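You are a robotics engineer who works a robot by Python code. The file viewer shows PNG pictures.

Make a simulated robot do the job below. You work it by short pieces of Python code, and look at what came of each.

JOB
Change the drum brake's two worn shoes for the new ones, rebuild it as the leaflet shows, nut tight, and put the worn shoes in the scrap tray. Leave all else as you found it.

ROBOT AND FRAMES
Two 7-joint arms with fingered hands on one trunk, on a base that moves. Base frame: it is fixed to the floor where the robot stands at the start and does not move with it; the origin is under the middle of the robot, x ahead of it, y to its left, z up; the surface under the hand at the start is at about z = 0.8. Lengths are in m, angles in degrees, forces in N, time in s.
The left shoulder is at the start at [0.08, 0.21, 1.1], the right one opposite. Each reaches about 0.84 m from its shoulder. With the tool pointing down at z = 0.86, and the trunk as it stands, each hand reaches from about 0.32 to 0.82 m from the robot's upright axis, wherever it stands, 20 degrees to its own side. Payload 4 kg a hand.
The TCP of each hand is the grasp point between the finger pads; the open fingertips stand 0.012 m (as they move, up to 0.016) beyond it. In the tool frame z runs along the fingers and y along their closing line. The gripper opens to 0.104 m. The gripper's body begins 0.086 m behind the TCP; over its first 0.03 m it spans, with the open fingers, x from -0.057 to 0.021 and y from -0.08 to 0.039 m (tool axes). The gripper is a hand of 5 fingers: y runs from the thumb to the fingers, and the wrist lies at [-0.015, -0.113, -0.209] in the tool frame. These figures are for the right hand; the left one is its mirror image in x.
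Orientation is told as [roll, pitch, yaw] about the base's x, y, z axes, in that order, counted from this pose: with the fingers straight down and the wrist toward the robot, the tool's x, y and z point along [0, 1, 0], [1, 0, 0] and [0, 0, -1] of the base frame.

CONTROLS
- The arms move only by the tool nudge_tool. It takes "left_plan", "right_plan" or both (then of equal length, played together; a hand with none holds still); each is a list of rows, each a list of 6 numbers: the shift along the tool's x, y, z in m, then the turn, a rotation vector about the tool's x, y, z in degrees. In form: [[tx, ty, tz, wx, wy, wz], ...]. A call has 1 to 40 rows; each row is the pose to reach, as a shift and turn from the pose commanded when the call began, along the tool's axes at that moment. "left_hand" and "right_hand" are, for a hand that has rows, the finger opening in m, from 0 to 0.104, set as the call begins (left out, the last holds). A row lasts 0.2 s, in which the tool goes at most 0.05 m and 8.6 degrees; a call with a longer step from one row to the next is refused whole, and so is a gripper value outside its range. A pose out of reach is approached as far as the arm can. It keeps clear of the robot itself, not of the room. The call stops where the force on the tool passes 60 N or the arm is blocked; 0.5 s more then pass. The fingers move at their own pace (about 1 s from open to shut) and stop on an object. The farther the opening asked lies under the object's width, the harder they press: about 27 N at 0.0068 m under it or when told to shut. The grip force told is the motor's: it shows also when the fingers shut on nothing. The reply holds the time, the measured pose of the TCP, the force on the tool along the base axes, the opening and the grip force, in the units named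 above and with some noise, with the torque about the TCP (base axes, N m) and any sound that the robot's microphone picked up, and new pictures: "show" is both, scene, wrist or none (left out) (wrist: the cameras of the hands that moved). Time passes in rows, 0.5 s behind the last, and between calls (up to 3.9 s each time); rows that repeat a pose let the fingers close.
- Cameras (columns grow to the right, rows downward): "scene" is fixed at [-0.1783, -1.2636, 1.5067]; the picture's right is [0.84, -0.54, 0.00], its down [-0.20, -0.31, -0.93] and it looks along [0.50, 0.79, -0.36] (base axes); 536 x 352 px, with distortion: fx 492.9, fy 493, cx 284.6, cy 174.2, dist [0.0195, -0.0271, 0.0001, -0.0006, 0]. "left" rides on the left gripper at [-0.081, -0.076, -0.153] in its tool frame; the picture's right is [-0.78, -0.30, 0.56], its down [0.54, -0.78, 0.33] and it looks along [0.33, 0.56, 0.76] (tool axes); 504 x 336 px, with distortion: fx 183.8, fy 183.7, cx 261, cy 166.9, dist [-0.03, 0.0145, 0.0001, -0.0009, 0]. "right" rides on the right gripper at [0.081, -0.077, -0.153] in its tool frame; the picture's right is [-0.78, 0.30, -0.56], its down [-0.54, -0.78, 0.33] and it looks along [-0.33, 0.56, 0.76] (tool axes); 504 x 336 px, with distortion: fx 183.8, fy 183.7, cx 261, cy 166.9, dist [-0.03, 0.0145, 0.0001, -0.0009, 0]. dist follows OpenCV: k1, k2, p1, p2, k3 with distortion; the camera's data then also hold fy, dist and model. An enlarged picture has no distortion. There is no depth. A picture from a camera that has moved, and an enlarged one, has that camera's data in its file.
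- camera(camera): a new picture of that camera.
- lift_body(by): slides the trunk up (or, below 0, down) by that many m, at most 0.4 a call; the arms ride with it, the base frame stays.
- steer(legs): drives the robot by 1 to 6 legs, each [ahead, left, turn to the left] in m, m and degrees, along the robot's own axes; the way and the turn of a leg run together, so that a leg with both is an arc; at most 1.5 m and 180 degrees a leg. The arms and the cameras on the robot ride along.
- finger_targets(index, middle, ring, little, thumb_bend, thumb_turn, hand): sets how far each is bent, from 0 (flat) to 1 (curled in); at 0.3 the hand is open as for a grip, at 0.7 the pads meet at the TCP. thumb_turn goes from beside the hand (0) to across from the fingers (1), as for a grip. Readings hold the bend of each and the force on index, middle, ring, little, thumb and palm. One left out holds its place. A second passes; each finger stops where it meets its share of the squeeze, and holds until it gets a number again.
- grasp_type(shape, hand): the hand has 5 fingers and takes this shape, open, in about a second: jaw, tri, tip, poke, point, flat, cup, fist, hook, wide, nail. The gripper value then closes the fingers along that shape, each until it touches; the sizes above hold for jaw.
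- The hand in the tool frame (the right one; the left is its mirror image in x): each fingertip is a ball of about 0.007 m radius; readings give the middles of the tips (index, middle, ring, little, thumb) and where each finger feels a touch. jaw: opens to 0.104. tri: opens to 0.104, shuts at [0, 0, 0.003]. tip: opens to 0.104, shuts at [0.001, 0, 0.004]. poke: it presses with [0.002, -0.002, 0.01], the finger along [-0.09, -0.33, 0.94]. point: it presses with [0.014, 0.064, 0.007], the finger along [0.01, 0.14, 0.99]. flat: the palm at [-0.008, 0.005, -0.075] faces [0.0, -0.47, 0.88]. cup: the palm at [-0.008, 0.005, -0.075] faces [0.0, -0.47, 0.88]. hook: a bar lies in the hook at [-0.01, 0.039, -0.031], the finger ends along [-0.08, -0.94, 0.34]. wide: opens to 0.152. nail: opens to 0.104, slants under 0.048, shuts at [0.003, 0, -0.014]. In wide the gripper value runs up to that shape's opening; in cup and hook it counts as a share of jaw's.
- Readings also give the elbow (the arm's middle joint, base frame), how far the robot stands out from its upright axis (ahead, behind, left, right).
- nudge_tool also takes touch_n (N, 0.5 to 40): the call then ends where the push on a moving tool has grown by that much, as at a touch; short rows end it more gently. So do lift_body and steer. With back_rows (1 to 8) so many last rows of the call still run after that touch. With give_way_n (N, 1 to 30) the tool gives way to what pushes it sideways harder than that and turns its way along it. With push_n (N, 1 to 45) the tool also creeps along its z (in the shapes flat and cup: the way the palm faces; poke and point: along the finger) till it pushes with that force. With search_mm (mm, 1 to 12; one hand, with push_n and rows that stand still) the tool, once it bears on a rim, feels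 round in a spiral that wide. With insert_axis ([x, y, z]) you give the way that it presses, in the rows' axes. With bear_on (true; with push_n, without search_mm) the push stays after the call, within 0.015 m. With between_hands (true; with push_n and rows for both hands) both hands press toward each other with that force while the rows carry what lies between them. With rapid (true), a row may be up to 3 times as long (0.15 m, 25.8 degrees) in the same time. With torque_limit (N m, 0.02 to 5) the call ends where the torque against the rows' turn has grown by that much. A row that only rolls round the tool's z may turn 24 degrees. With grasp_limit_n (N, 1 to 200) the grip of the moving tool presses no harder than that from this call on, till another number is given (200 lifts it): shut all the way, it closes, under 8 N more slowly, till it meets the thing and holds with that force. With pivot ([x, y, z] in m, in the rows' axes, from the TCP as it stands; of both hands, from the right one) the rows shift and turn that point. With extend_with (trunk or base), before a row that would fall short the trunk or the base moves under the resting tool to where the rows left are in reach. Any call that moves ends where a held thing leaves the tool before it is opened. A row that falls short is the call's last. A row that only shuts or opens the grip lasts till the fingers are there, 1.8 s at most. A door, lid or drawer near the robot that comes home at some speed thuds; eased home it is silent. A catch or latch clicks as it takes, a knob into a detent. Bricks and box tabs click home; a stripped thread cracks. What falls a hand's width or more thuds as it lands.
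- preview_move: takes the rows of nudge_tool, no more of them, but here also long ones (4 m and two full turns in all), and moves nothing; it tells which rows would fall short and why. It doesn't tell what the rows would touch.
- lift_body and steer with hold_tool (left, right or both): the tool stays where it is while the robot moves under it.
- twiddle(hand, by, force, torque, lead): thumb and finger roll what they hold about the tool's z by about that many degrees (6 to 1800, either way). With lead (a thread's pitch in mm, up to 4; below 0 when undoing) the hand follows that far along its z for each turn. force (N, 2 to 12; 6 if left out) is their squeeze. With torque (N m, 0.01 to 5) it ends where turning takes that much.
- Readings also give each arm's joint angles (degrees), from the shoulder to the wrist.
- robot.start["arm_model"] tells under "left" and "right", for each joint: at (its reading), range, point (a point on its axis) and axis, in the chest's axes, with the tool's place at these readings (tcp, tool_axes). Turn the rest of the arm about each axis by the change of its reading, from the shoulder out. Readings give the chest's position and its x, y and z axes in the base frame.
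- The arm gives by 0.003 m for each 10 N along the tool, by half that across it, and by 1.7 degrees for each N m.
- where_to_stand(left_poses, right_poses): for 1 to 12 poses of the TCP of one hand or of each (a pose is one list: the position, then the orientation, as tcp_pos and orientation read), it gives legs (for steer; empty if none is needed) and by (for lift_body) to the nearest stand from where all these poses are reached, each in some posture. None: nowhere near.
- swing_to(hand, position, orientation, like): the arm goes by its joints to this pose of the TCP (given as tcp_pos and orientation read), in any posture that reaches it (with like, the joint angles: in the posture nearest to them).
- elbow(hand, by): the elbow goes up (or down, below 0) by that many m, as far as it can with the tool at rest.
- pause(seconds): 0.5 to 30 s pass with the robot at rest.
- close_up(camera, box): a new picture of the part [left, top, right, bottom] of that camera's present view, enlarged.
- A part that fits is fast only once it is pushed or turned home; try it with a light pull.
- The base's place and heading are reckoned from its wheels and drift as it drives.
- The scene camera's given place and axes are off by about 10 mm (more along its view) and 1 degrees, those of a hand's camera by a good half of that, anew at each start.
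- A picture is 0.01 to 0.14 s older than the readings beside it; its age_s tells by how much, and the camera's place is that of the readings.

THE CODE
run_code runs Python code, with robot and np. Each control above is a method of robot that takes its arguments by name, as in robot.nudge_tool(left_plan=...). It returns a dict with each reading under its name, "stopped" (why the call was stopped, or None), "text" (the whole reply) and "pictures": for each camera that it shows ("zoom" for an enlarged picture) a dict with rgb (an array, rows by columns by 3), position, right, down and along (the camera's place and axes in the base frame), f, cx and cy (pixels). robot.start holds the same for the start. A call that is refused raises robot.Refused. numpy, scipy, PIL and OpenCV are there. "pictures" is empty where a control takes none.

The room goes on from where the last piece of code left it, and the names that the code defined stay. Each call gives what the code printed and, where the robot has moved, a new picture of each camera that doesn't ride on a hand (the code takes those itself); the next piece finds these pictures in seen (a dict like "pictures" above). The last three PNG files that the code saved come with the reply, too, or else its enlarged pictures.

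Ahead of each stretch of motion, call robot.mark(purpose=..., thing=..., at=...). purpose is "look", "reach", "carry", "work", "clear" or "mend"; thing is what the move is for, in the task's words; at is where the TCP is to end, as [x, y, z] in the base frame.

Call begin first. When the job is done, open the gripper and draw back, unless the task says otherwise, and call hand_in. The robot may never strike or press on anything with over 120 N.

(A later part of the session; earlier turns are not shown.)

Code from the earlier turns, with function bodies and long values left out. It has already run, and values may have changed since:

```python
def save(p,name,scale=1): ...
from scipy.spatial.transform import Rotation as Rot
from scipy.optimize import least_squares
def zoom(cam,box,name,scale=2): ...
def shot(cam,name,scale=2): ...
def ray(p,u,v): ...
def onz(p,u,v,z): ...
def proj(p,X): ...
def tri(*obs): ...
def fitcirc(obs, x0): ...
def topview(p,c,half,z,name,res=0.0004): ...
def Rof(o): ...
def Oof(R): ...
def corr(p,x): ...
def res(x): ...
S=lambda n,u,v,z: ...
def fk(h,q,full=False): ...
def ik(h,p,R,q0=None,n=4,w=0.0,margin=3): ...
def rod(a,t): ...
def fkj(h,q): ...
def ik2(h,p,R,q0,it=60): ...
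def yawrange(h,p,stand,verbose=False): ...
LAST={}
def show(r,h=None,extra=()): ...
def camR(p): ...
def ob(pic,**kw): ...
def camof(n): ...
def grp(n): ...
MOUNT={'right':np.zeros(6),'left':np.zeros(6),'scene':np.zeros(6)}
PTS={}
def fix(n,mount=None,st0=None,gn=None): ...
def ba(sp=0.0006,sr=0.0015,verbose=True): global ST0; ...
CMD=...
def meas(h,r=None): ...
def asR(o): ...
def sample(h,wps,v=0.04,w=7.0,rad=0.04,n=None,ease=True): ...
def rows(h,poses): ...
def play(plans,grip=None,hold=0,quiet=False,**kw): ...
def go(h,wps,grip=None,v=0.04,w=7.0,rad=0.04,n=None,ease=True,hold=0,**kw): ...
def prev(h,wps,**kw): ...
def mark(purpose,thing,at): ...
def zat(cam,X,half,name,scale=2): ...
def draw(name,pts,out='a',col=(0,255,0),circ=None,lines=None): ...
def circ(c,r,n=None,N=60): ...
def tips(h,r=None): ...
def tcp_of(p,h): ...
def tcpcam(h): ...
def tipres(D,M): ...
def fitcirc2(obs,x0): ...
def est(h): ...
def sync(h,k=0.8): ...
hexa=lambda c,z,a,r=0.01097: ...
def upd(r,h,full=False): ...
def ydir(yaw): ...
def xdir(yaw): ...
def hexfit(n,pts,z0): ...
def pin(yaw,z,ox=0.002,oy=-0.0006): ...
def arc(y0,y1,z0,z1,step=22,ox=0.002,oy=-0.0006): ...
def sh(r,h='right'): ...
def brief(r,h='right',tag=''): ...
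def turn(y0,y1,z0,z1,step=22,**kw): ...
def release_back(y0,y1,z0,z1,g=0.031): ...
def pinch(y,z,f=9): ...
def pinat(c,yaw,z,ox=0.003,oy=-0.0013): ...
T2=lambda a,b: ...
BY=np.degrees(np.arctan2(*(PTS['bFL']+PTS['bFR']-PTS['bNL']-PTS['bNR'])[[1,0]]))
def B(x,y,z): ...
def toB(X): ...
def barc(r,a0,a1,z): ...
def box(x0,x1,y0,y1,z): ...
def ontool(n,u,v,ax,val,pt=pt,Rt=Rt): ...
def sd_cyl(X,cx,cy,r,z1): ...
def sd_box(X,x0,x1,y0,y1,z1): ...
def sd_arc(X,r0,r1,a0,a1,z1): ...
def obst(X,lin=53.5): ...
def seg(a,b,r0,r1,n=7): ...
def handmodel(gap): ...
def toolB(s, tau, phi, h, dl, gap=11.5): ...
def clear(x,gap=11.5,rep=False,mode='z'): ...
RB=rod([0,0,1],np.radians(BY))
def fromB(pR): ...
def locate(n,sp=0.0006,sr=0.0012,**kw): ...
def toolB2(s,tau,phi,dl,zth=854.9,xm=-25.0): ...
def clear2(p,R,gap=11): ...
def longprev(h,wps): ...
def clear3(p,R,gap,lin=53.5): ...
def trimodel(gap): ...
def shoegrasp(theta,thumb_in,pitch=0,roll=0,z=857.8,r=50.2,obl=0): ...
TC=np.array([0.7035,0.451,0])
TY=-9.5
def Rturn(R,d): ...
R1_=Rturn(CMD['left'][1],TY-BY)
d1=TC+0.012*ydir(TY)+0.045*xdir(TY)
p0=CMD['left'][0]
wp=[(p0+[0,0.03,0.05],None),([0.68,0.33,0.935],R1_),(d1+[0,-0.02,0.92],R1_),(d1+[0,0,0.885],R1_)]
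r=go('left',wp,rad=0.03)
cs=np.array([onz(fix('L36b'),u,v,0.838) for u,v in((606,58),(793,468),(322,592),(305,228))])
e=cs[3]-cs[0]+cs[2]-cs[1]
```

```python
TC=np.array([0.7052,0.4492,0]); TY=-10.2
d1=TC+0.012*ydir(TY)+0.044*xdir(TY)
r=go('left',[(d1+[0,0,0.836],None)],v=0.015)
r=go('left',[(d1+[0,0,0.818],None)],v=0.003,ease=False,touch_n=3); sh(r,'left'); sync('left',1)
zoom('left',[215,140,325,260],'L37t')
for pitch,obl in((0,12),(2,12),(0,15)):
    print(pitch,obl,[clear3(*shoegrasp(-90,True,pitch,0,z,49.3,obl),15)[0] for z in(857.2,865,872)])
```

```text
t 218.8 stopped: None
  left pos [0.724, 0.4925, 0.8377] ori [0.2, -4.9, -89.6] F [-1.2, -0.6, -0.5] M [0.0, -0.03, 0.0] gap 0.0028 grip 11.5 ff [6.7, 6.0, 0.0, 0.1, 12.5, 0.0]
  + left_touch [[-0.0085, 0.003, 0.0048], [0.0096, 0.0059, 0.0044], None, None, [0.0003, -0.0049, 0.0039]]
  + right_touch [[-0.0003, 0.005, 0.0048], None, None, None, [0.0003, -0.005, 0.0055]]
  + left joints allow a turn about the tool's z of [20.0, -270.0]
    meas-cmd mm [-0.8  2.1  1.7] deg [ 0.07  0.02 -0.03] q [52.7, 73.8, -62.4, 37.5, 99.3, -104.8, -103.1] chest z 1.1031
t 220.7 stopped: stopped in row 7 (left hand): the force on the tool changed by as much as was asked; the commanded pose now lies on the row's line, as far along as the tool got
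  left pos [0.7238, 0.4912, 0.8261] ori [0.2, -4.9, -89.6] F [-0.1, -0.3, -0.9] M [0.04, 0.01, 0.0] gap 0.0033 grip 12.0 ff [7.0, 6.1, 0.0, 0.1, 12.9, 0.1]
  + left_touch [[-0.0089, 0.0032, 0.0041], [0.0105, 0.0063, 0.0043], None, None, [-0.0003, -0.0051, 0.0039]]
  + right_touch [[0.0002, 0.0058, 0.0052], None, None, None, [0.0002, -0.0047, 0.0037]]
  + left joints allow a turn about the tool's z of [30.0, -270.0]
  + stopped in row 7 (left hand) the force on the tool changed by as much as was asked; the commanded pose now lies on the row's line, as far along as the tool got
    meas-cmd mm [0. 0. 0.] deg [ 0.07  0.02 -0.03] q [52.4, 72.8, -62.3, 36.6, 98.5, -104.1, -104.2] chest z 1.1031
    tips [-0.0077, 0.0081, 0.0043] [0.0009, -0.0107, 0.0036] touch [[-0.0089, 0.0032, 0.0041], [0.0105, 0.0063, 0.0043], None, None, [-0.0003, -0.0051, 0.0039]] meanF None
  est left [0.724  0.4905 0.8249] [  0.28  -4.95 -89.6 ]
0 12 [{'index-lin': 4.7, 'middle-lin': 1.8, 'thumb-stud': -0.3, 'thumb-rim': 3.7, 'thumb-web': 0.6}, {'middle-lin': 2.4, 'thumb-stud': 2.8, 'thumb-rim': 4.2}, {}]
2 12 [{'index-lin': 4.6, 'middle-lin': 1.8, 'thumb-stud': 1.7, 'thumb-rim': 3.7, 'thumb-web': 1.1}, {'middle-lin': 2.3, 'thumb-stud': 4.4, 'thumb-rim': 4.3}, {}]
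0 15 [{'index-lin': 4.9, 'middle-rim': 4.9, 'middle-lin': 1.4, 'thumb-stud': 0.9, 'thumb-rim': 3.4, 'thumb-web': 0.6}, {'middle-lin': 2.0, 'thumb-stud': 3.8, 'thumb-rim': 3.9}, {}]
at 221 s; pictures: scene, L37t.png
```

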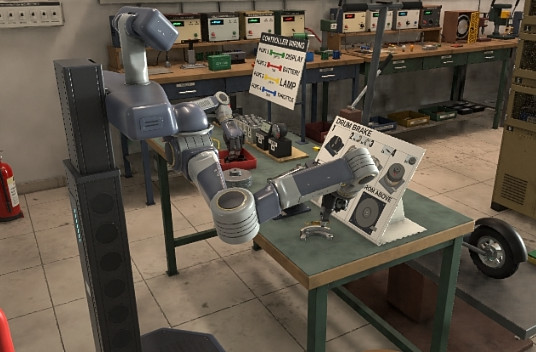

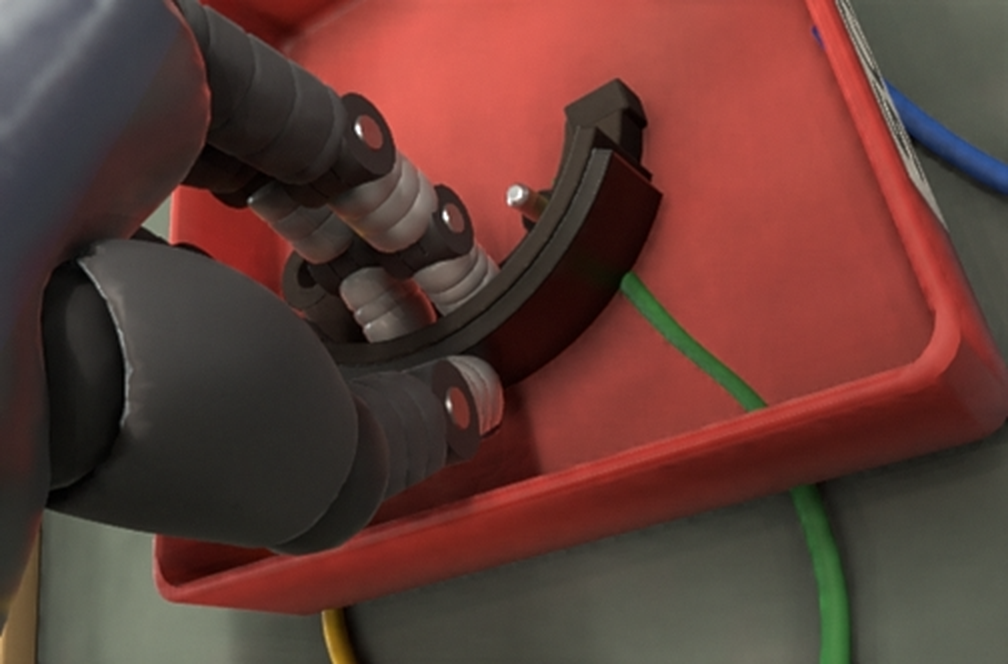

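```python
GRp,GRR=fromB(shoegrasp(-90,True,2,0,857.0,49.3,13))
p0,Rc=CMD['left']; e=-xdir(TY)
mark('clear','worn shoe',p0+[0,0,0.05])
r=play({'left':[(p0+0.001*e,Rc),(p0+0.0025*e,Rc),(p0+0.003*e,Rc),(p0+0.003*e+[0,0,0.004],Rc),(p0+0.003*e+[0,0,0.015],Rc),(p0+0.003*e+[0,0,0.03],Rc)]},{'left':0.015}); sh(r,'left')
zoom('left',[215,140,345,280],'L38t')
mark('reach','worn shoe',GRp)
wp=[(CMD['left'][0]+[0,-0.02,0.06],None),([0.66,0.15,0.96],GRR),(GRp+[0,0,0.085],GRR),(GRp+[0,0,0.025],GRR)]
r=go('left',wp,rad=0.02); sync('left'); print(r['left_fingertips'])
zoom('left',[215,140,345,280],'L39t'); zat('right',B(0,-0.01,0.87),42,'R39b')
```

```text
t 222.3 stopped: None
  left pos [0.724, 0.4875, 0.8551] ori [0.2, -4.9, -89.6] F [0.2, 0.0, 0.5] M [-0.02, 0.0, 0.01] gap 0.0135 grip 0.0 ff [0.0, 0.0, 0.1, 0.1, 0.0, 0.0]
  + right_touch [[0.0004, 0.0049, 0.0051], None, None, None, [0.0006, -0.0049, 0.0046]]
  + left joints allow a turn about the tool's z of [20.0, -270.0]
    meas-cmd mm [ 0.5 -0.   0.2] deg [ 0.05  0.08 -0.  ] q [52.9, 74.7, -60.5, 39.4, 99.0, -106.3, -100.5] chest z 1.1031
    tips [-0.0094, 0.0152, 0.0038] [0.0001, -0.0164, 0.0028] touch None meanF None
t 227.2 stopped: None
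  left pos [0.6444, -0.053, 0.8842] ori [-0.3, 1.8, -80.2] F [-0.5, 1.1, 0.1] M [-0.04, -0.02, 0.04] gap 0.0135 grip 0.0 ff [0.1, 0.0, 0.0, 0.0, 0.0, 0.0]
  + right_touch [[0.001, 0.0048, 0.0048], None, None, None, [0.0, -0.0052, 0.0039]]
  + left joints allow a turn about the tool's z of [90.0, -170.0]
    meas-cmd mm [-1.6 -0.9  2.2] deg [-0.25  0.26 -0.31] q [5.2, 76.5, -75.6, 82.3, 78.5, -67.0, -6.7] chest z 1.1049
  est left [ 0.6451 -0.0515  0.884 ] [ -0.31   1.79 -80.17]
[[-0.0094, 0.0152, 0.0038], [0.0087, 0.0149, 0.0047], [0.0247, -0.0065, -0.0545], [0.0377, -0.0078, -0.0621], [0.0001, -0.0164, 0.0028]]
at 227 s; pictures: scene, L38t.png, L39t.png, R39b.png
```

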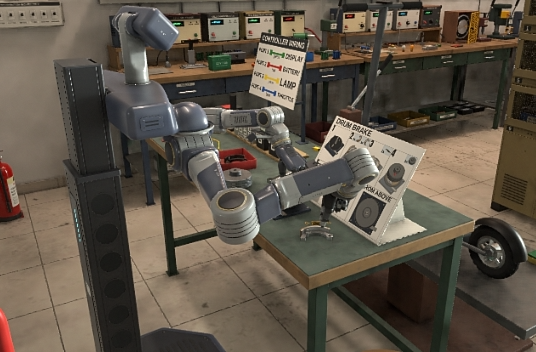

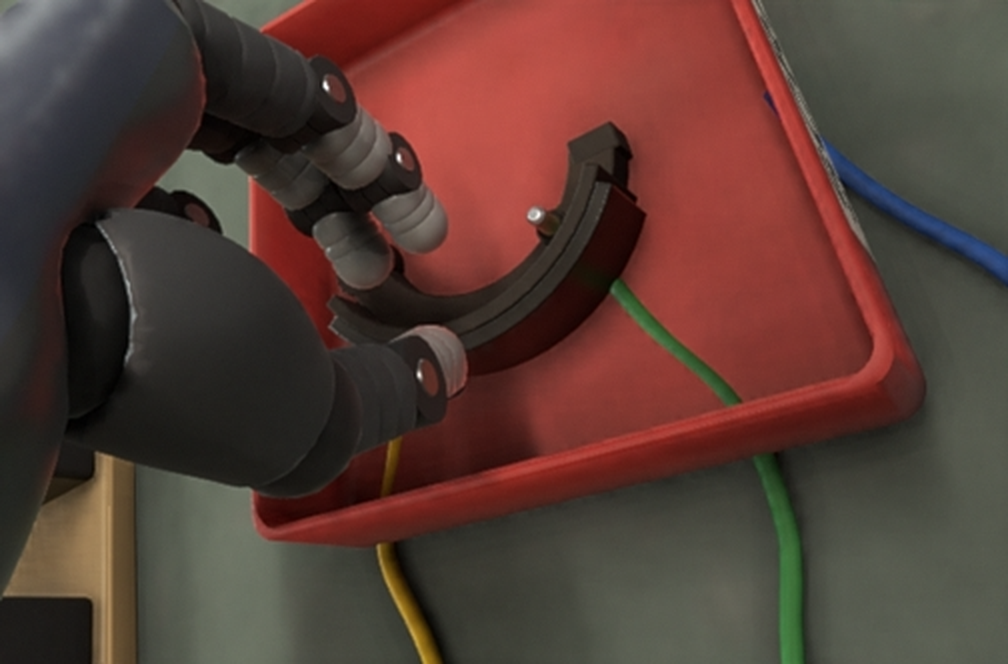

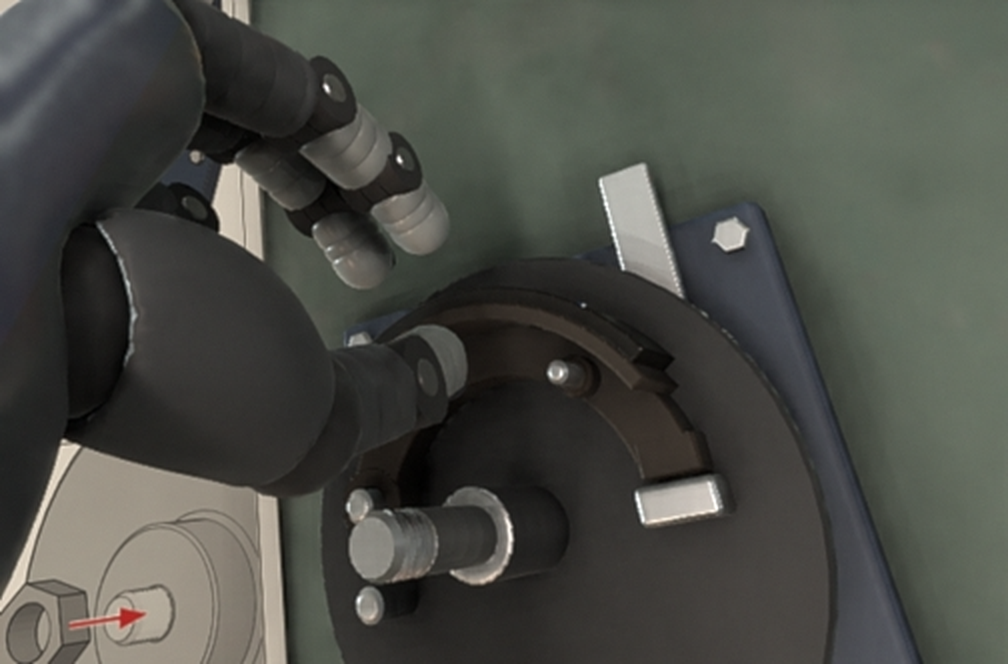

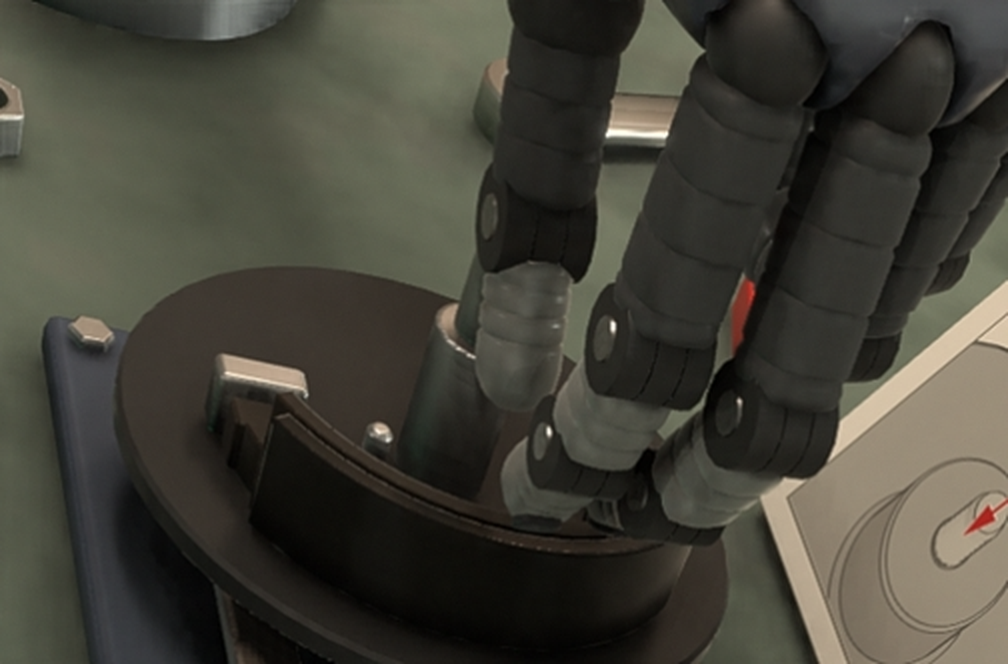

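```python
ob('L39t',stud=(373,548),ancL=(367,605),ancR=(358,506),pegR=(557,371),bNR=(730,234),lv1=(646,163),lv2=(599,178))
ba(sp=0.0006,sr=0.001,verbose=False); print(PTS['stud'],MOUNT['left'])
pt,Rt=locate('L39t',stud=(373,548),ancL=(367,605),ancR=(358,506),pegR=(557,371),bNR=(730,234),lv1=(646,163),lv2=(599,178))
CMD['left']=[pt.copy(),Rt.copy()]
r=go('left',[(GRp+[0,0,0.014],GRR),(GRp,GRR)],v=0.004,rad=0.003,touch_n=3); sh(r,'left')
zoom('left',[215,140,345,280],'L40t'); zat('right',B(0,-0.01,0.87),42,'R40b')
```

```text
[ 0.6484 -0.0028  0.9022] [ 0.0016 -0.0026 -0.0051  0.0018  0.0056  0.0048]
locate L39t tcp [ 0.6443 -0.0514  0.8833] [ -0.37   1.8  -80.15] res [-0.9 -1.8  1.4  0.2  0.3  0.4  2.2  1.5  0.2  0.4 -2.2 -1.1  0.5  0.1]
t 229.3 stopped: None
  left pos [0.6456, -0.0517, 0.8595] ori [0.1, 2.3, -79.7] F [0.3, 0.3, 0.4] M [-0.02, -0.01, -0.02] gap 0.0135 grip 0.1 ff [0.0, 0.1, 0.0, 0.1, 0.0, 0.1]
  + right_touch [[0.0013, 0.0054, 0.0051], None, None, None, [0.0012, -0.0052, 0.0037]]
  + left joints allow a turn about the tool's z of [90.0, -170.0]
    meas-cmd mm [-0.4  0.4  2.5] deg [ 0.31 -0.05  0.17] q [5.2, 73.8, -77.4, 81.8, 75.7, -65.0, -7.0] chest z 1.1048
    tips [-0.0094, 0.0152, 0.0038] [0.0001, -0.0164, 0.0028] touch None meanF None
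at 229 s; pictures: scene, L40t.png, R40b.png
```

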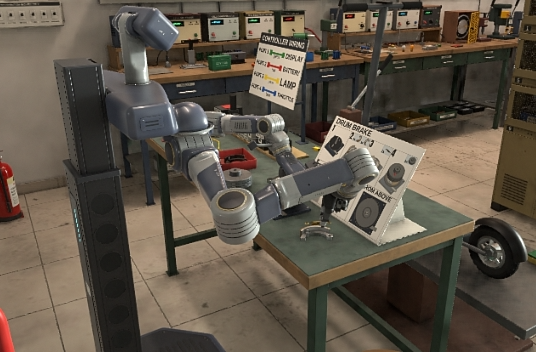

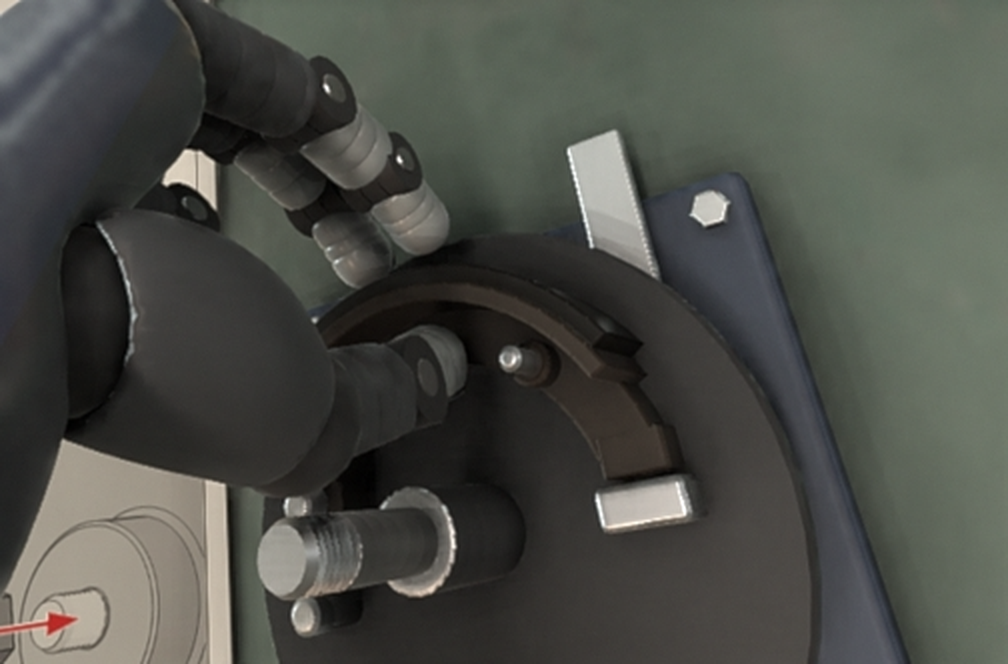

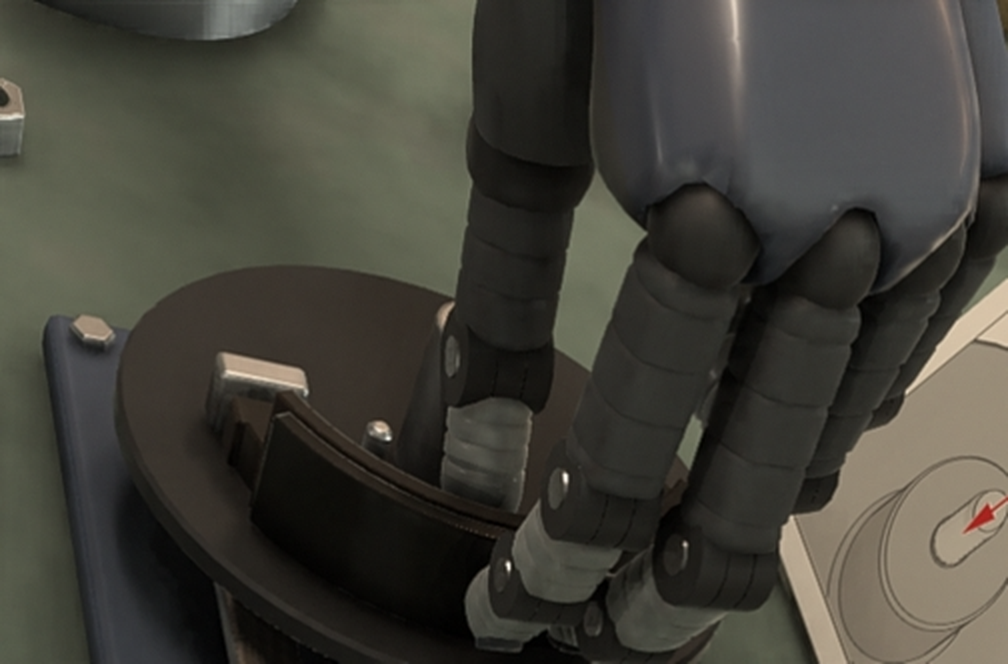

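```python
pt,Rt=locate('L40t',stud=(285,558),ancL=(303,617),pegR=(510,359),bNR=(710,208),lv1=(617,129),lv2=(568,149))
print(toB(pt)*1000)
CMD['left']=[pt.copy(),Rt.copy()]
r=play({'left':[(GRp,GRR)]},{'left':0.0},hold=5,grasp_limit_n=12); sh(r,'left'); print(r['left_fingertips'])
zoom('left',[215,140,345,280],'L41t')
p0=CMD['left'][0].copy(); mark('work','worn shoe',p0+[0,0,0.022])
r=go('left',[(p0+[0,0,0.022],None)],v=0.003,ease=False,touch_n=5); sh(r,'left'); print(r['left_fingertips'])
zoom('left',[215,140,345,280],'L42t'); zat('right',B(0,-0.01,0.87),42,'R42b')
```

```text
locate L40t tcp [ 0.6458 -0.0513  0.8574] [  0.04   2.28 -79.67] res [-1.9  0.6  1.9 -0.9  2.2  0.6  0.   0.1 -0.7  0.1  0.4 -1.6]
[ -0.1946 -48.5918 857.3537]
t 231.0 stopped: None
  left pos [0.645, -0.0531, 0.8586] ori [0.1, 1.6, -80.3] F [0.3, -1.5, -0.1] M [0.01, -0.02, -0.04] gap 0.001 grip 11.8 ff [5.2, 7.6, 0.0, 0.0, 13.5, 0.0]
  + left_mean force [0.45, -0.01, 0.89]
  + left_touch [[-0.0077, 0.0031, 0.0035], [0.0103, 0.0055, 0.0042], None, None, [-0.0007, -0.0043, 0.0039]]
  + right_mean force [0.07, 0.18, -0.28]
  + right_touch [[0.0007, 0.0061, 0.0051], None, None, None, [0.0004, -0.0053, 0.004]]
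  + left joints allow a turn about the tool's z of [90.0, -170.0]
    meas-cmd mm [-1.  -1.   1.6] deg [-0.38 -0.17 -0.43] q [5.4, 73.3, -77.2, 81.8, 75.9, -64.5, -7.9] chest z 1.1048
    tips [-0.009, 0.0077, 0.0044] [0.001, -0.0074, 0.0025] touch [[-0.0077, 0.0031, 0.0035], [0.0103, 0.0055, 0.0042], None, None, [-0.0007, -0.0043, 0.0039]] meanF [0.45, -0.01, 0.89]
[[-0.009, 0.0077, 0.0044], [0.009, 0.0114, 0.0037], [0.0259, -0.0065, -0.063], [0.0362, -0.0073, -0.067], [0.001, -0.0074, 0.0025]]
t 233.0 stopped: None
  left pos [0.6442, -0.0518, 0.881] ori [0.0, 1.6, -80.2] F [0.4, 1.2, -1.3] M [0.0, 0.0, 0.02] gap 0.001 grip 11.7 ff [7.0, 5.8, 0.0, 0.1, 12.6, 0.0]
  + left_touch [[-0.007, 0.0026, 0.0037], [0.0097, 0.0039, 0.0042], None, None, [-0.0006, -0.0041, 0.0037]]
  + right_touch [[0.0001, 0.0059, 0.0046], None, None, None, [-0.0002, -0.0053, 0.0034]]
  + left joints allow a turn about the tool's z of [90.0, -170.0]
    meas-cmd mm [-1.8  0.3  2. ] deg [-0.39 -0.07 -0.32] q [5.0, 75.4, -75.3, 82.2, 77.2, -66.8, -7.1] chest z 1.1048
    tips [-0.0079, 0.008, 0.0047] [-0.0002, -0.0091, 0.0021] touch [[-0.007, 0.0026, 0.0037], [0.0097, 0.0039, 0.0042], None, None, [-0.0006, -0.0041, 0.0037]] meanF None
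[[-0.0079, 0.008, 0.0047], [0.0088, 0.0083, 0.0041], [0.025, -0.0047, -0.0656], [0.0365, -0.0055, -0.0694], [-0.0002, -0.0091, 0.0021]]
at 233 s; pictures: scene, L41t.png, L42t.png, R42b.png
```

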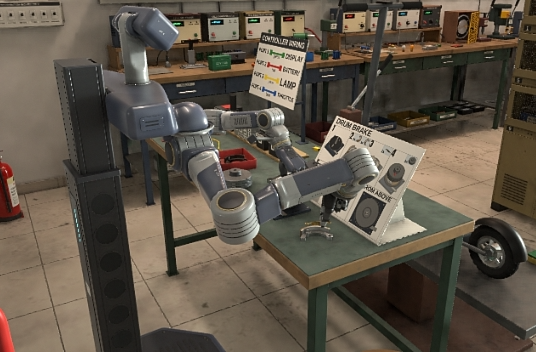

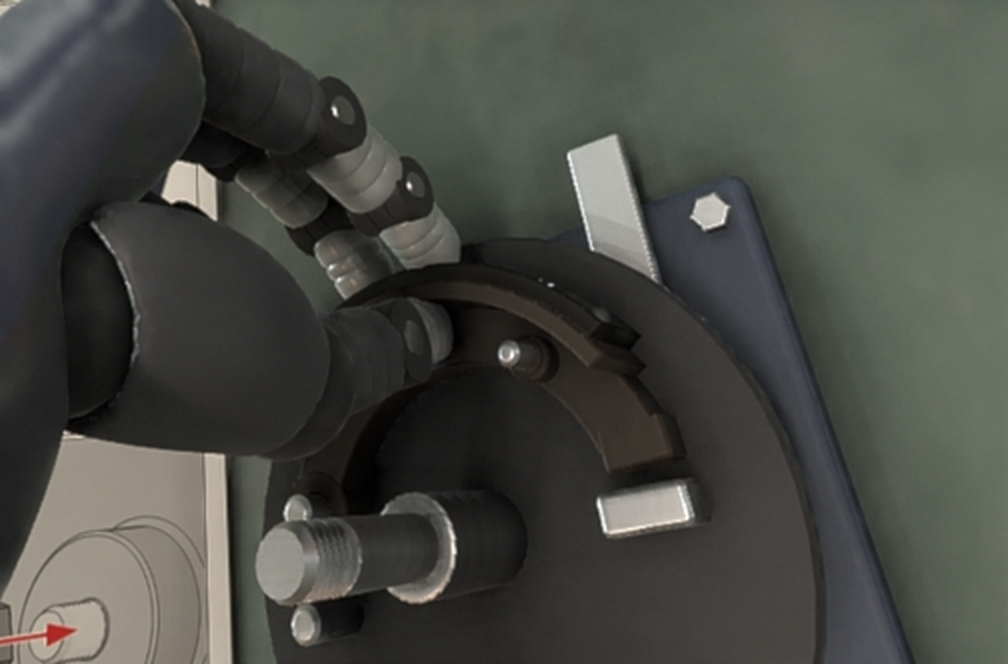

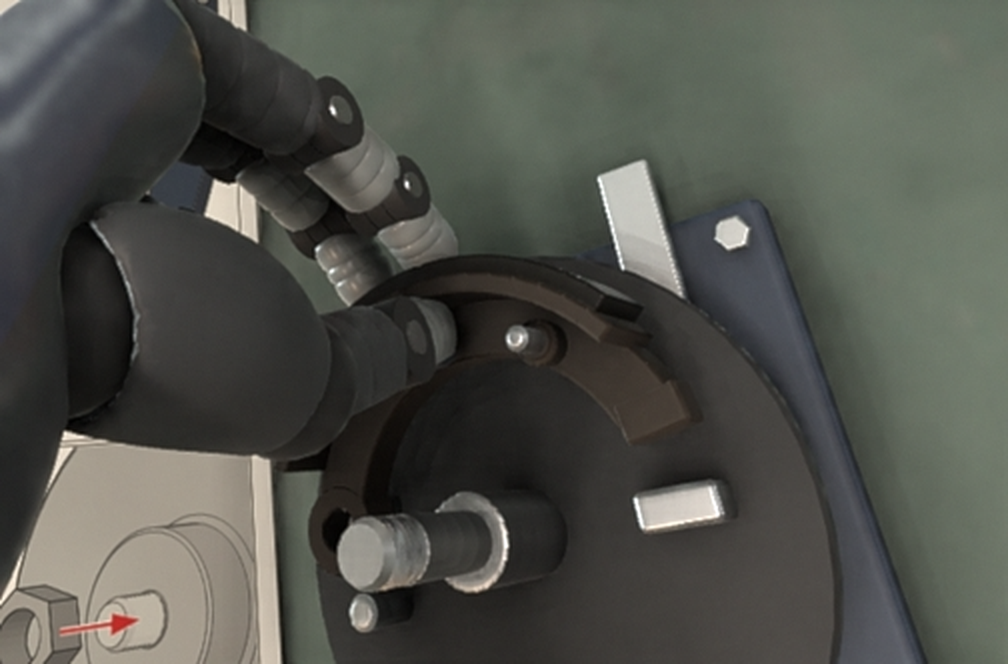

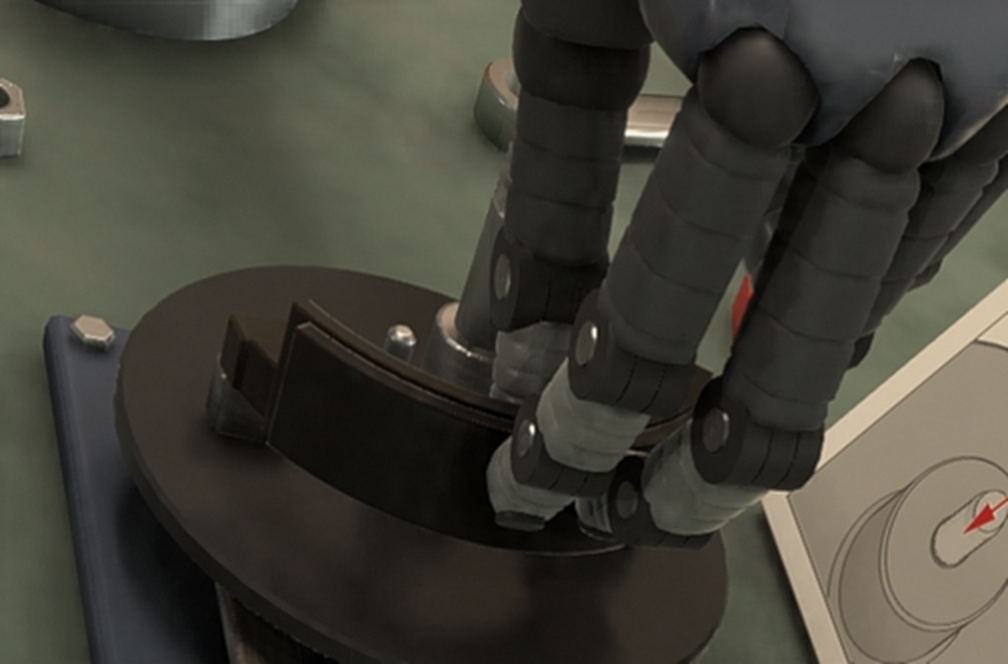

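```python
R2_=Rturn(CMD['left'][1],-16)
d2=TC-0.014*ydir(TY)-0.034*xdir(TY)
mark('carry','worn shoe',d2+[0,0,0.826])
p0=CMD['left'][0]
wp=[(p0+[0,0,0.085],None),([0.655,0.10,0.96],None),(d2+[0,-0.02,0.93],R2_),(d2+[0,0,0.86],R2_)]
prev('left',wp,rad=0.025)
r=go('left',wp,rad=0.025); sh(r,'left'); sync('left')
zat('left',TC+[0,0,0.82],130,'L43b'); zat('right',B(0,0,0.85),42,'R43b'); zat('scene',TC+[0,0,0.84],38,'S43')
```

```text
17 rows: every row is in reach
left fingertips at the last pose, as now bent (base frame): [[0.678, 0.411, 0.855], [0.695, 0.408, 0.855], [0.711, 0.418, 0.924], [0.723, 0.418, 0.929], [0.688, 0.427, 0.856]]
t 236.8 stopped: None
  left pos [0.6875, 0.4185, 0.8587] ori [0.4, 1.8, -96.1] F [-0.1, 0.4, -1.2] M [-0.01, 0.01, 0.03] gap 0.001 grip 12.5 ff [6.7, 5.9, 0.1, 0.0, 12.2, 0.1]
  + left_touch [[-0.0067, 0.0032, 0.0039], [0.0083, 0.005, 0.0039], None, None, [-0.0003, -0.0044, 0.0031]]
  + right_touch [[-0.0003, 0.0059, 0.005], None, None, None, [-0.0007, -0.0049, 0.0042]]
  + left joints allow a turn about the tool's z of [90.0, -240.0]
    meas-cmd mm [ 2.1  0.3 -1.3] deg [-0.24 -0.38 -0.24] q [59.2, 72.0, -68.3, 67.0, 100.4, -101.5, -87.0] chest z 1.1033
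    tips [-0.0079, 0.008, 0.0047] [-0.0002, -0.0091, 0.0021] touch [[-0.0067, 0.0032, 0.0039], [0.0083, 0.005, 0.0039], None, None, [-0.0003, -0.0044, 0.0031]] meanF None
  est left [0.6882 0.4186 0.8576] [  0.42   1.83 -96.12]
at 237 s; pictures: scene, L43b.png, R43b.png, S43.png
```

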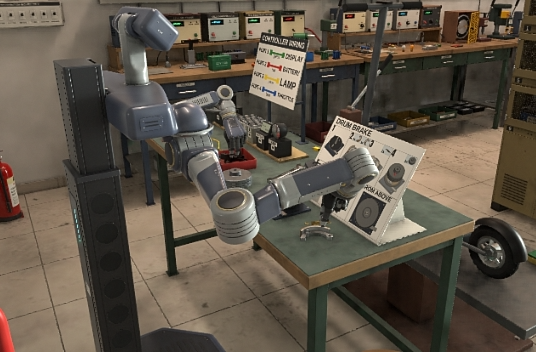

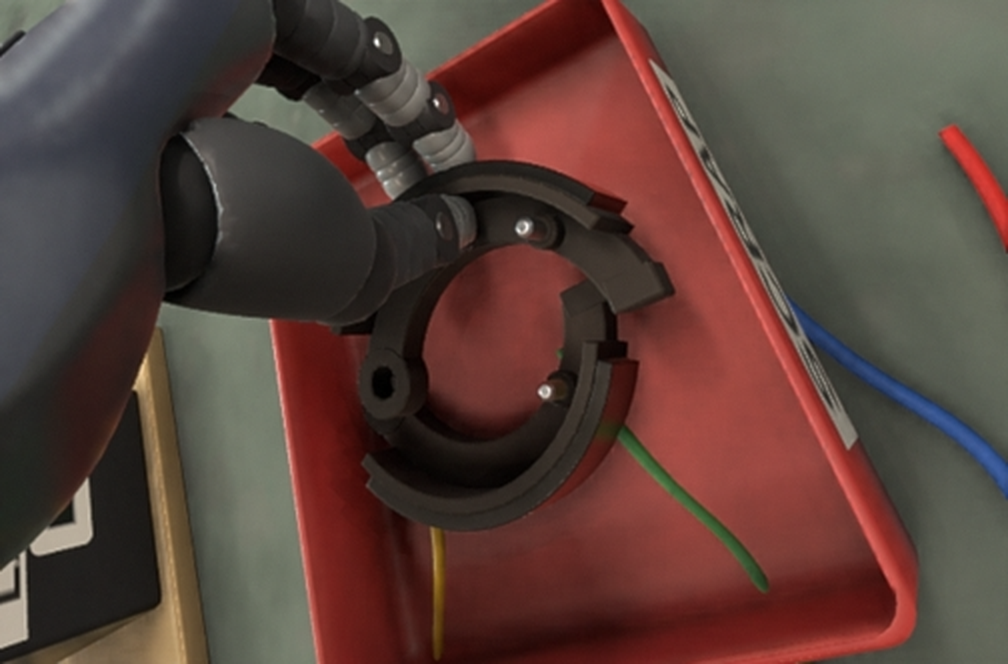

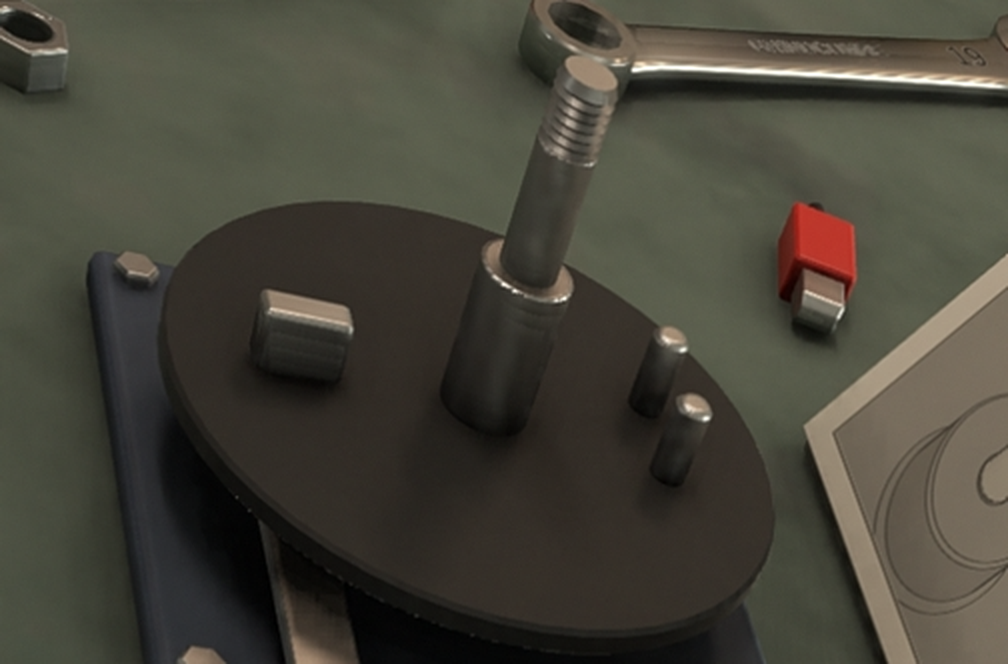

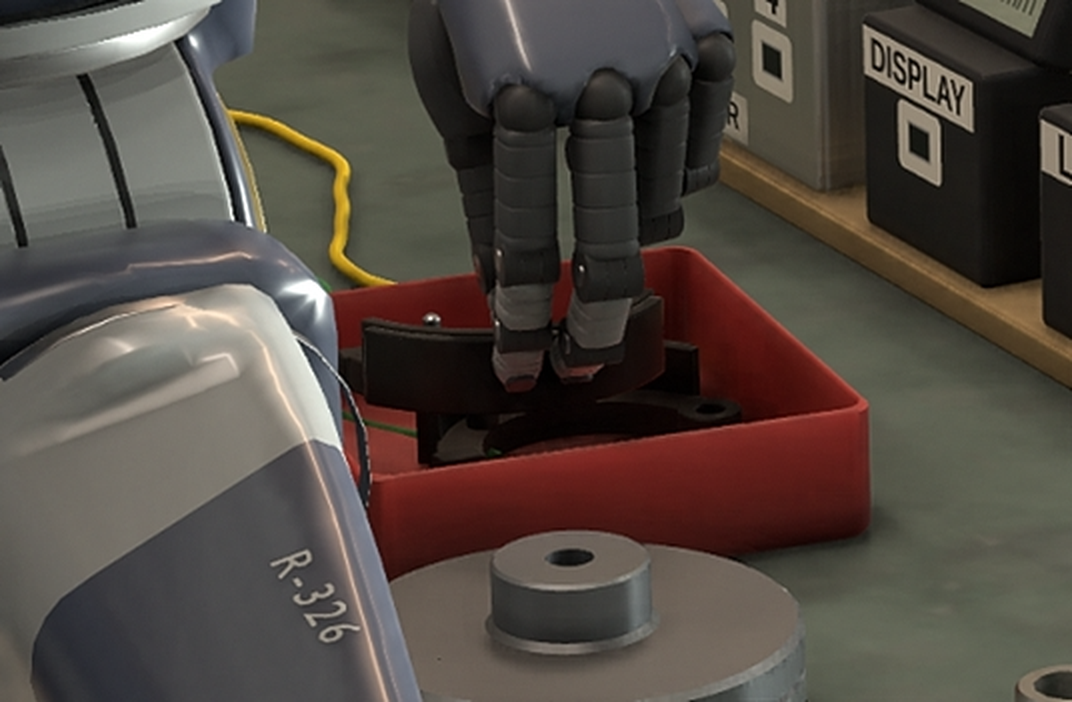

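```python
print('eye1',onz(fix('S43'),711,408,0.8125),'eye2',onz(fix('L43b'),381,382,0.844),'toe1',onz(fix('L43b'),575,288,0.8125),'toe2',onz(fix('L43b'),640,290,0.844))
d2b=d2+[-0.001,-0.001,0]
r=go('left',[(d2b+[0,0,0.838],None),(d2b+[0,0,0.818],None)],v=0.004,rad=0.002,touch_n=3); sh(r,'left'); sync('left',1)
zat('left',TC+[0,0,0.82],130,'L44b')
```

```text
eye1 [0.7602 0.446  0.8125] eye2 [0.7353 0.4486 0.844 ] toe1 [0.6814 0.4491 0.8125] toe2 [0.6563 0.4658 0.844 ]
t 239.7 stopped: stopped in row 12 (left hand): the force on the tool changed by as much as was asked; the commanded pose now lies on the row's line, as far along as the tool got
  left pos [0.6834, 0.418, 0.826] ori [0.4, 1.9, -96.1] F [-0.1, 0.9, 0.3] M [0.01, -0.04, 0.0] gap 0.0006 grip 11.3 ff [6.4, 6.3, 0.0, 0.0, 12.5, 0.0]
  + left_touch [[-0.007, 0.0029, 0.0048], [0.009, 0.0049, 0.005], None, None, [0.0009, -0.0045, 0.003]]
  + right_touch [[0.0006, 0.0055, 0.0058], None, None, None, [0.0004, -0.0041, 0.0043]]
  + left joints allow a turn about the tool's z of [90.0, -160.0]
  + stopped in row 12 (left hand) the force on the tool changed by as much as was asked; the commanded pose now lies on the row's line, as far along as the tool got
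    meas-cmd mm [0. 0. 0.] deg [ 0.03 -0.07 -0.03] q [59.8, 68.2, -69.7, 67.2, 97.3, -99.5, -89.2] chest z 1.1033
    tips [-0.0079, 0.008, 0.0047] [0.0013, -0.0098, 0.0035] touch [[-0.007, 0.0029, 0.0048], [0.009, 0.0049, 0.005], None, None, [0.0009, -0.0045, 0.003]] meanF None
  est left [0.6839 0.418  0.8255] [  0.47   1.94 -96.07]
at 240 s; pictures: scene, L44b.png
```

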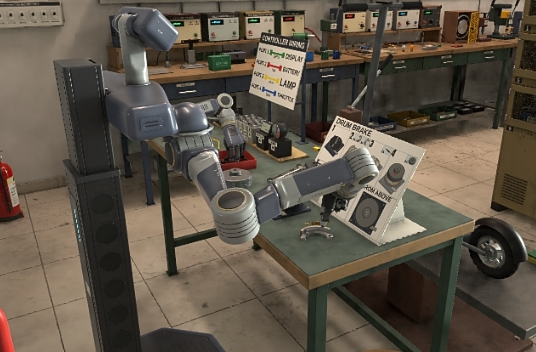

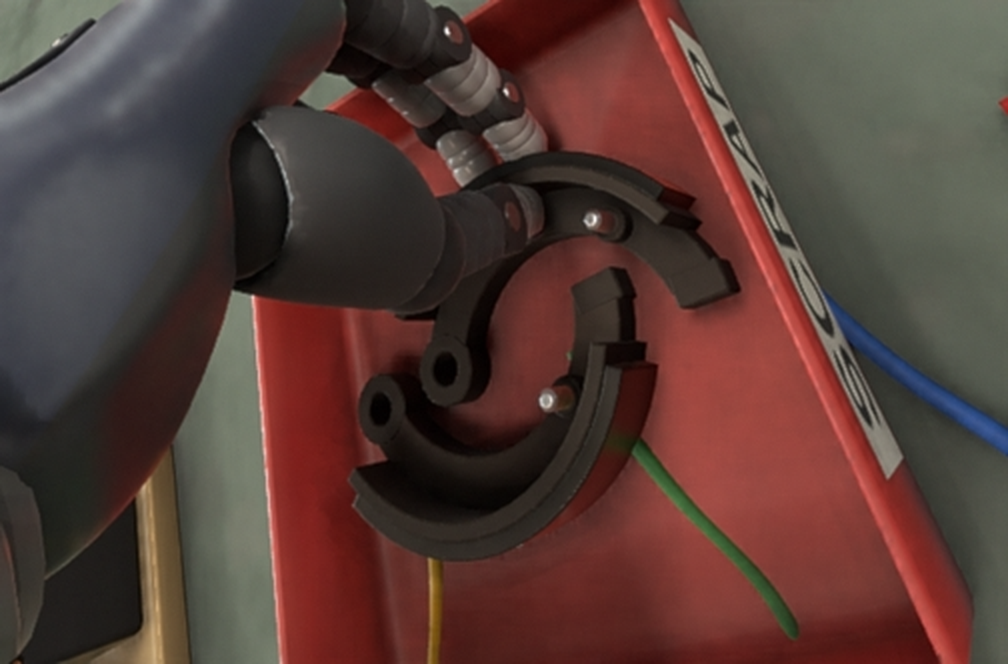

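```python
Be,e1=tri((fix('L1b'),522,520),(fix('L36f'),962,522),(fix('S0t'),247,320)); Bp,e2=tri((fix('L1b'),360,238),(fix('L36f'),818,628),(fix('S0t'),404,226))
print(Be,e1,Bp,e2,np.linalg.norm((Be-Bp)[:2]),np.hypot(64.1,18))
locate('L41t',stud=(281,561),ancL=(304,624),bNR=(710,212),lv1=(617,134),lv2=(567,153))
p42,R42=locate('L42t',stud=(363,552),ancL=(363,612),bNR=(732,233),lv1=(646,159),lv2=(598,178))
locate('R42b',bNL=(92,330),leaf=(762,493))
f41={'peg':((508,352),0.8588),'toei':((609,470),0.8443),'toeo':((680,457),0.8443),'rimi':((586,364),0.8583),'rimo':((603,352),0.8583)}
M={k:toB(onz(fix('L41t'),*uv,z)) for k,(uv,z) in f41.items()}; M['eye']=np.array([0.0391,-0.011,0.8443]); print({k:(v*1000).round(1) for k,v in M.items()})
def fitrigid(M,obs,x0=None,c=np.array([0,0,0.845])):
    def T(x,X): return B(0,0,0)+RB@(Rot.from_rotvec(x[3:]).apply(X-c)+c+x[:3])
    def f(x): return np.concatenate([(proj(fix(n),T(x,M[k]))[0]-[u,v]) for n,k,u,v in obs])
    s=least_squares(f,np.zeros(6) if x0 is None else x0,x_scale=0.001); C=np.linalg.pinv(s.jac.T@s.jac)*1.5**2
    print('shift mm',(s.x[:3]*1000).round(2),'rot deg',np.degrees(s.x[3:]).round(2),'sd',(np.sqrt(np.diag(C))[:3]*1000).round(2),np.degrees(np.sqrt(np.diag(C))[3:]).round(2),'res',s.fun.round(1)); return s.x,T
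fitrigid(M,[('L42t','peg',516,337),('L42t','eye',336,527),('L42t','toei',630,443),('L42t','toeo',692,421),('L42t','rimi',602,337),('R42b','peg',402,332),('R42b','rimi',311,301),('R42b','rimo',295,304)]);
```

```text
[0.5944 0.5933 0.8092] [0.0011, 0.0005, 0.0012] [0.6579 0.6113 0.8237] [0.002, 0.001, 0.0013] 0.0660116619629852 66.57935115334182
locate L41t tcp [ 0.6455 -0.0522  0.8574] [  0.07   1.55 -80.23] res [-0.1  0.6  0.8 -0.4 -0.1 -0.2 -1.3 -0.5  0.9 -0.9]
locate L42t tcp [ 0.6454 -0.0525  0.879 ] [ -0.04   1.72 -80.21] res [ 0.5  1.9  0.6  0.2  0.7 -0.5 -1.7 -0.1  1.2 -2.5]
locate R42b tcp [ 0.557  -0.3354  0.9178] [15.15 -1.57 56.31] res [ 2.2 -0.6 -2.2 -0.1]
{'peg': array([-24.4, -31.5, 858.8]), 'toei': array([-34.1,  -7.7, 844.3]), 'toeo': array([-48.4,  -7.6, 844.3]), 'rimi': array([-39.7, -25.6, 858.3]), 'rimo': array([-43.5, -26.9, 858.3]), 'eye': array([ 39.1, -11. , 844.3])}
shift mm [-6.36 -0.7  21.21] rot deg [-1.88 -0.63  6.2 ] sd [0.18 0.19 0.5 ] [0.97 0.4  0.24] res [ 1.8 -0.6 -1.7 -0.8 -0.3  0.1  7.1 -0.4 -4.2  1.2  2.  -0.3  1.9  1.1 -0.9 -0.4]
at 240 s; pictures: none, as the robot has not moved
```

```python
print('plug',[onz(fix('L1b'),u,v,0.811).round(4) for u,v in((228,441),(236,502),(196,441),(118,467),(127,548))])
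def shoepose(eye,peg,side):
    a=np.degrees(np.arctan2(*(peg-eye)[[1,0]])-np.arctan2(side*18,-64.1)); Rz=rod([0,0,1],np.radians(a))
    mid=(eye+peg)/2; c=mid-Rz@np.array([0.00705,side*0.020,0]); c[2]=0; return c,Rz,a
SBc,SBR,a=shoepose(Be,Bp,-1); print(SBc,a)
def ontable(c,Rz,pR,dz=-0.0348): p,R=pR; return c+Rz@(p/1000)+[0,0,dz],Rz@R
GB=shoegrasp(-90,True,2,0,857.0,50.3,5)
GBp,GBR=ontable(SBc,SBR,GB); print(GBp,Oof(GBR))
p0,Rc=CMD['left']; e=xdir(TY)
mark('clear','worn shoe',p0+[0,0,0.05])
r=play({'left':[(p0+0.001*e,Rc),(p0+0.002*e,Rc),(p0+0.002*e,Rc),(p0+0.002*e+[0,0,0.004],Rc),(p0+0.002*e+[0,0,0.015],Rc),(p0+0.002*e+[0,0,0.035],Rc)]},{'left':0.015}); sh(r,'left')
wp=[(CMD['left'][0]+[-0.005,0.01,0.04],-85),([0.655,0.53,0.915],0),(GBp+[0,-0.003,0.075],Rturn(GBR,-5)),(GBp+[0,0,0.04],GBR)]
prev('left',wp,w=8,rad=0.02)
```

```text
plug [array([0.6291, 0.6816, 0.811 ]), array([0.6165, 0.6818, 0.811 ]), array([0.6316, 0.6928, 0.811 ]), array([0.6327, 0.7225, 0.811 ]), array([0.6156, 0.7226, 0.811 ])]
[0.6333 0.5823 0.    ] 180.1200675986948
[0.6332 0.6328 0.8222] [ 0.      2.     95.1201]
t 241.9 stopped: None
  left pos [0.6834, 0.4194, 0.8615] ori [0.4, 1.9, -96.1] F [-0.4, -0.2, 0.0] M [0.03, -0.01, -0.04] gap 0.0163 grip 0.3 ff [0.0, 0.1, 0.0, 0.0, 0.1, 0.1]
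  + right_touch [[0.0005, 0.0074, 0.005], None, None, None, [-0.0001, -0.0055, 0.004]]
  + left joints allow a turn about the tool's z of [90.0, -240.0]
    meas-cmd mm [-0.8 -0.6  1. ] deg [-0.03  0.07 -0.03] q [59.4, 71.0, -66.8, 68.1, 99.2, -102.6, -86.3] chest z 1.1033
    tips [-0.0087, 0.015, 0.0035] [0.0002, -0.0156, 0.0026] touch None meanF None
27 rows: left hand would fall short: row 25, 26, 27 (row 25: joint 6, 7 at its end (1 is at the shoulder); short by 0.005 m and 132.0 degrees; another posture of the arm reaches the last pose; with extend_with the robot looks for a place from which the rows are in reach)
left fingertips at the last pose, as now bent (base frame): [[0.64, 0.646, 0.857], [0.622, 0.645, 0.857], [0.608, 0.624, 0.917], [0.598, 0.622, 0.924], [0.634, 0.615, 0.86]]
at 242 s; pictures: scene
```

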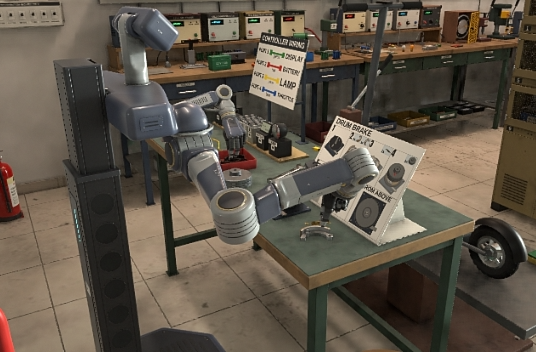

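```python
def chain(h,segs):
    c0=CMD[h]; ps=[]
    for wp,kw in segs:
        ps+=sample(h,wp,**kw); CMD[h]=list(ps[-1])
    CMD[h]=c0; return ps
def lp(h,wps): return robot.preview_move(**{h+'_plan':rows(h,[(np.array(p,float),asR(o)) for p,o in wps])})['text'].split('\n')[0]
for th,obl in((-90,0),(-95,0),(-100,0),(-100,4),(-104,0)):
    G=shoegrasp(th,True,2,0,857.0,50.3,obl); gp,gR=ontable(SBc,SBR,G); bp,bR=fromB(G)
    print(th,obl,Oof(gR).round(1),lp('left',[(CMD['left'][0]+[-0.005,0.01,0.04],-85),([0.655,0.53,0.915],0),(gp+[0,0,0.075],gR),(gp,gR),(gp+[0,0,0.1],gR),([0.64,0.3,0.96],-10),(bp+[0,0,0.1],bR),(bp,bR)]))
ch=np.array(LAST['chest position'])
for yaw in (60,75,85,95):
    q=LAST['left_joint angles']
    for y in np.arange(-90,yaw+1,15).tolist()+[yaw]:
        t=(y+90)/(yaw+90); e,q,ps=ik2('left',np.array([0.68,0.42,0.9])*(1-t)+t*np.array([0.633,0.633,0.85])-ch,Rof([0,2,y]),q,30)
    print(yaw,round(e,4),q.round(0),(ps[3]+ch).round(2))
```

```text
-90 0 [ 0.   2.  90.1] left hand would fall short: row 3, 4, 5, 6, 7, 8 (row 3: the arm would meet the robot's body; short by 0.054 m and 136.0 degrees; another posture of the arm reaches the last pose; with extend_with the robot looks for a place from which the rows are in reach)
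-95 0 [ 0.   2.  85.1] left hand would fall short: row 3, 4, 5, 6, 7, 8 (row 3: the arm would meet the robot's body; short by 0.054 m and 141.0 degrees; another posture of the arm reaches the last pose; with extend_with the robot looks for a place from which the rows are in reach)
-100 0 [ 0.   2.  80.1] every row is in reach
-100 4 [ 0.   2.  84.1] left hand would fall short: row 3, 4, 5, 6, 7, 8 (row 3: the arm would meet the robot's body; short by 0.054 m and 143.0 degrees; another posture of the arm reaches the last pose; with extend_with the robot looks for a place from which the rows are in reach)
-104 0 [-0.   2.  76.1] every row is in reach
60 0.0 [ 87.  64. -73.  95.  34. -88.  56.] [0.28 0.57 0.97]
75 0.0 [ 84.  72. -81.  92.  38. -92.  77.] [0.3  0.58 1.01]
85 0.0 [ 80.  76. -85.  90.  41. -96.  89.] [0.32 0.59 1.03]
95 0.0 [ 77.  84. -92.  86.  50. -96. 103.] [0.33 0.59 1.07]
at 242 s; pictures: scene
```

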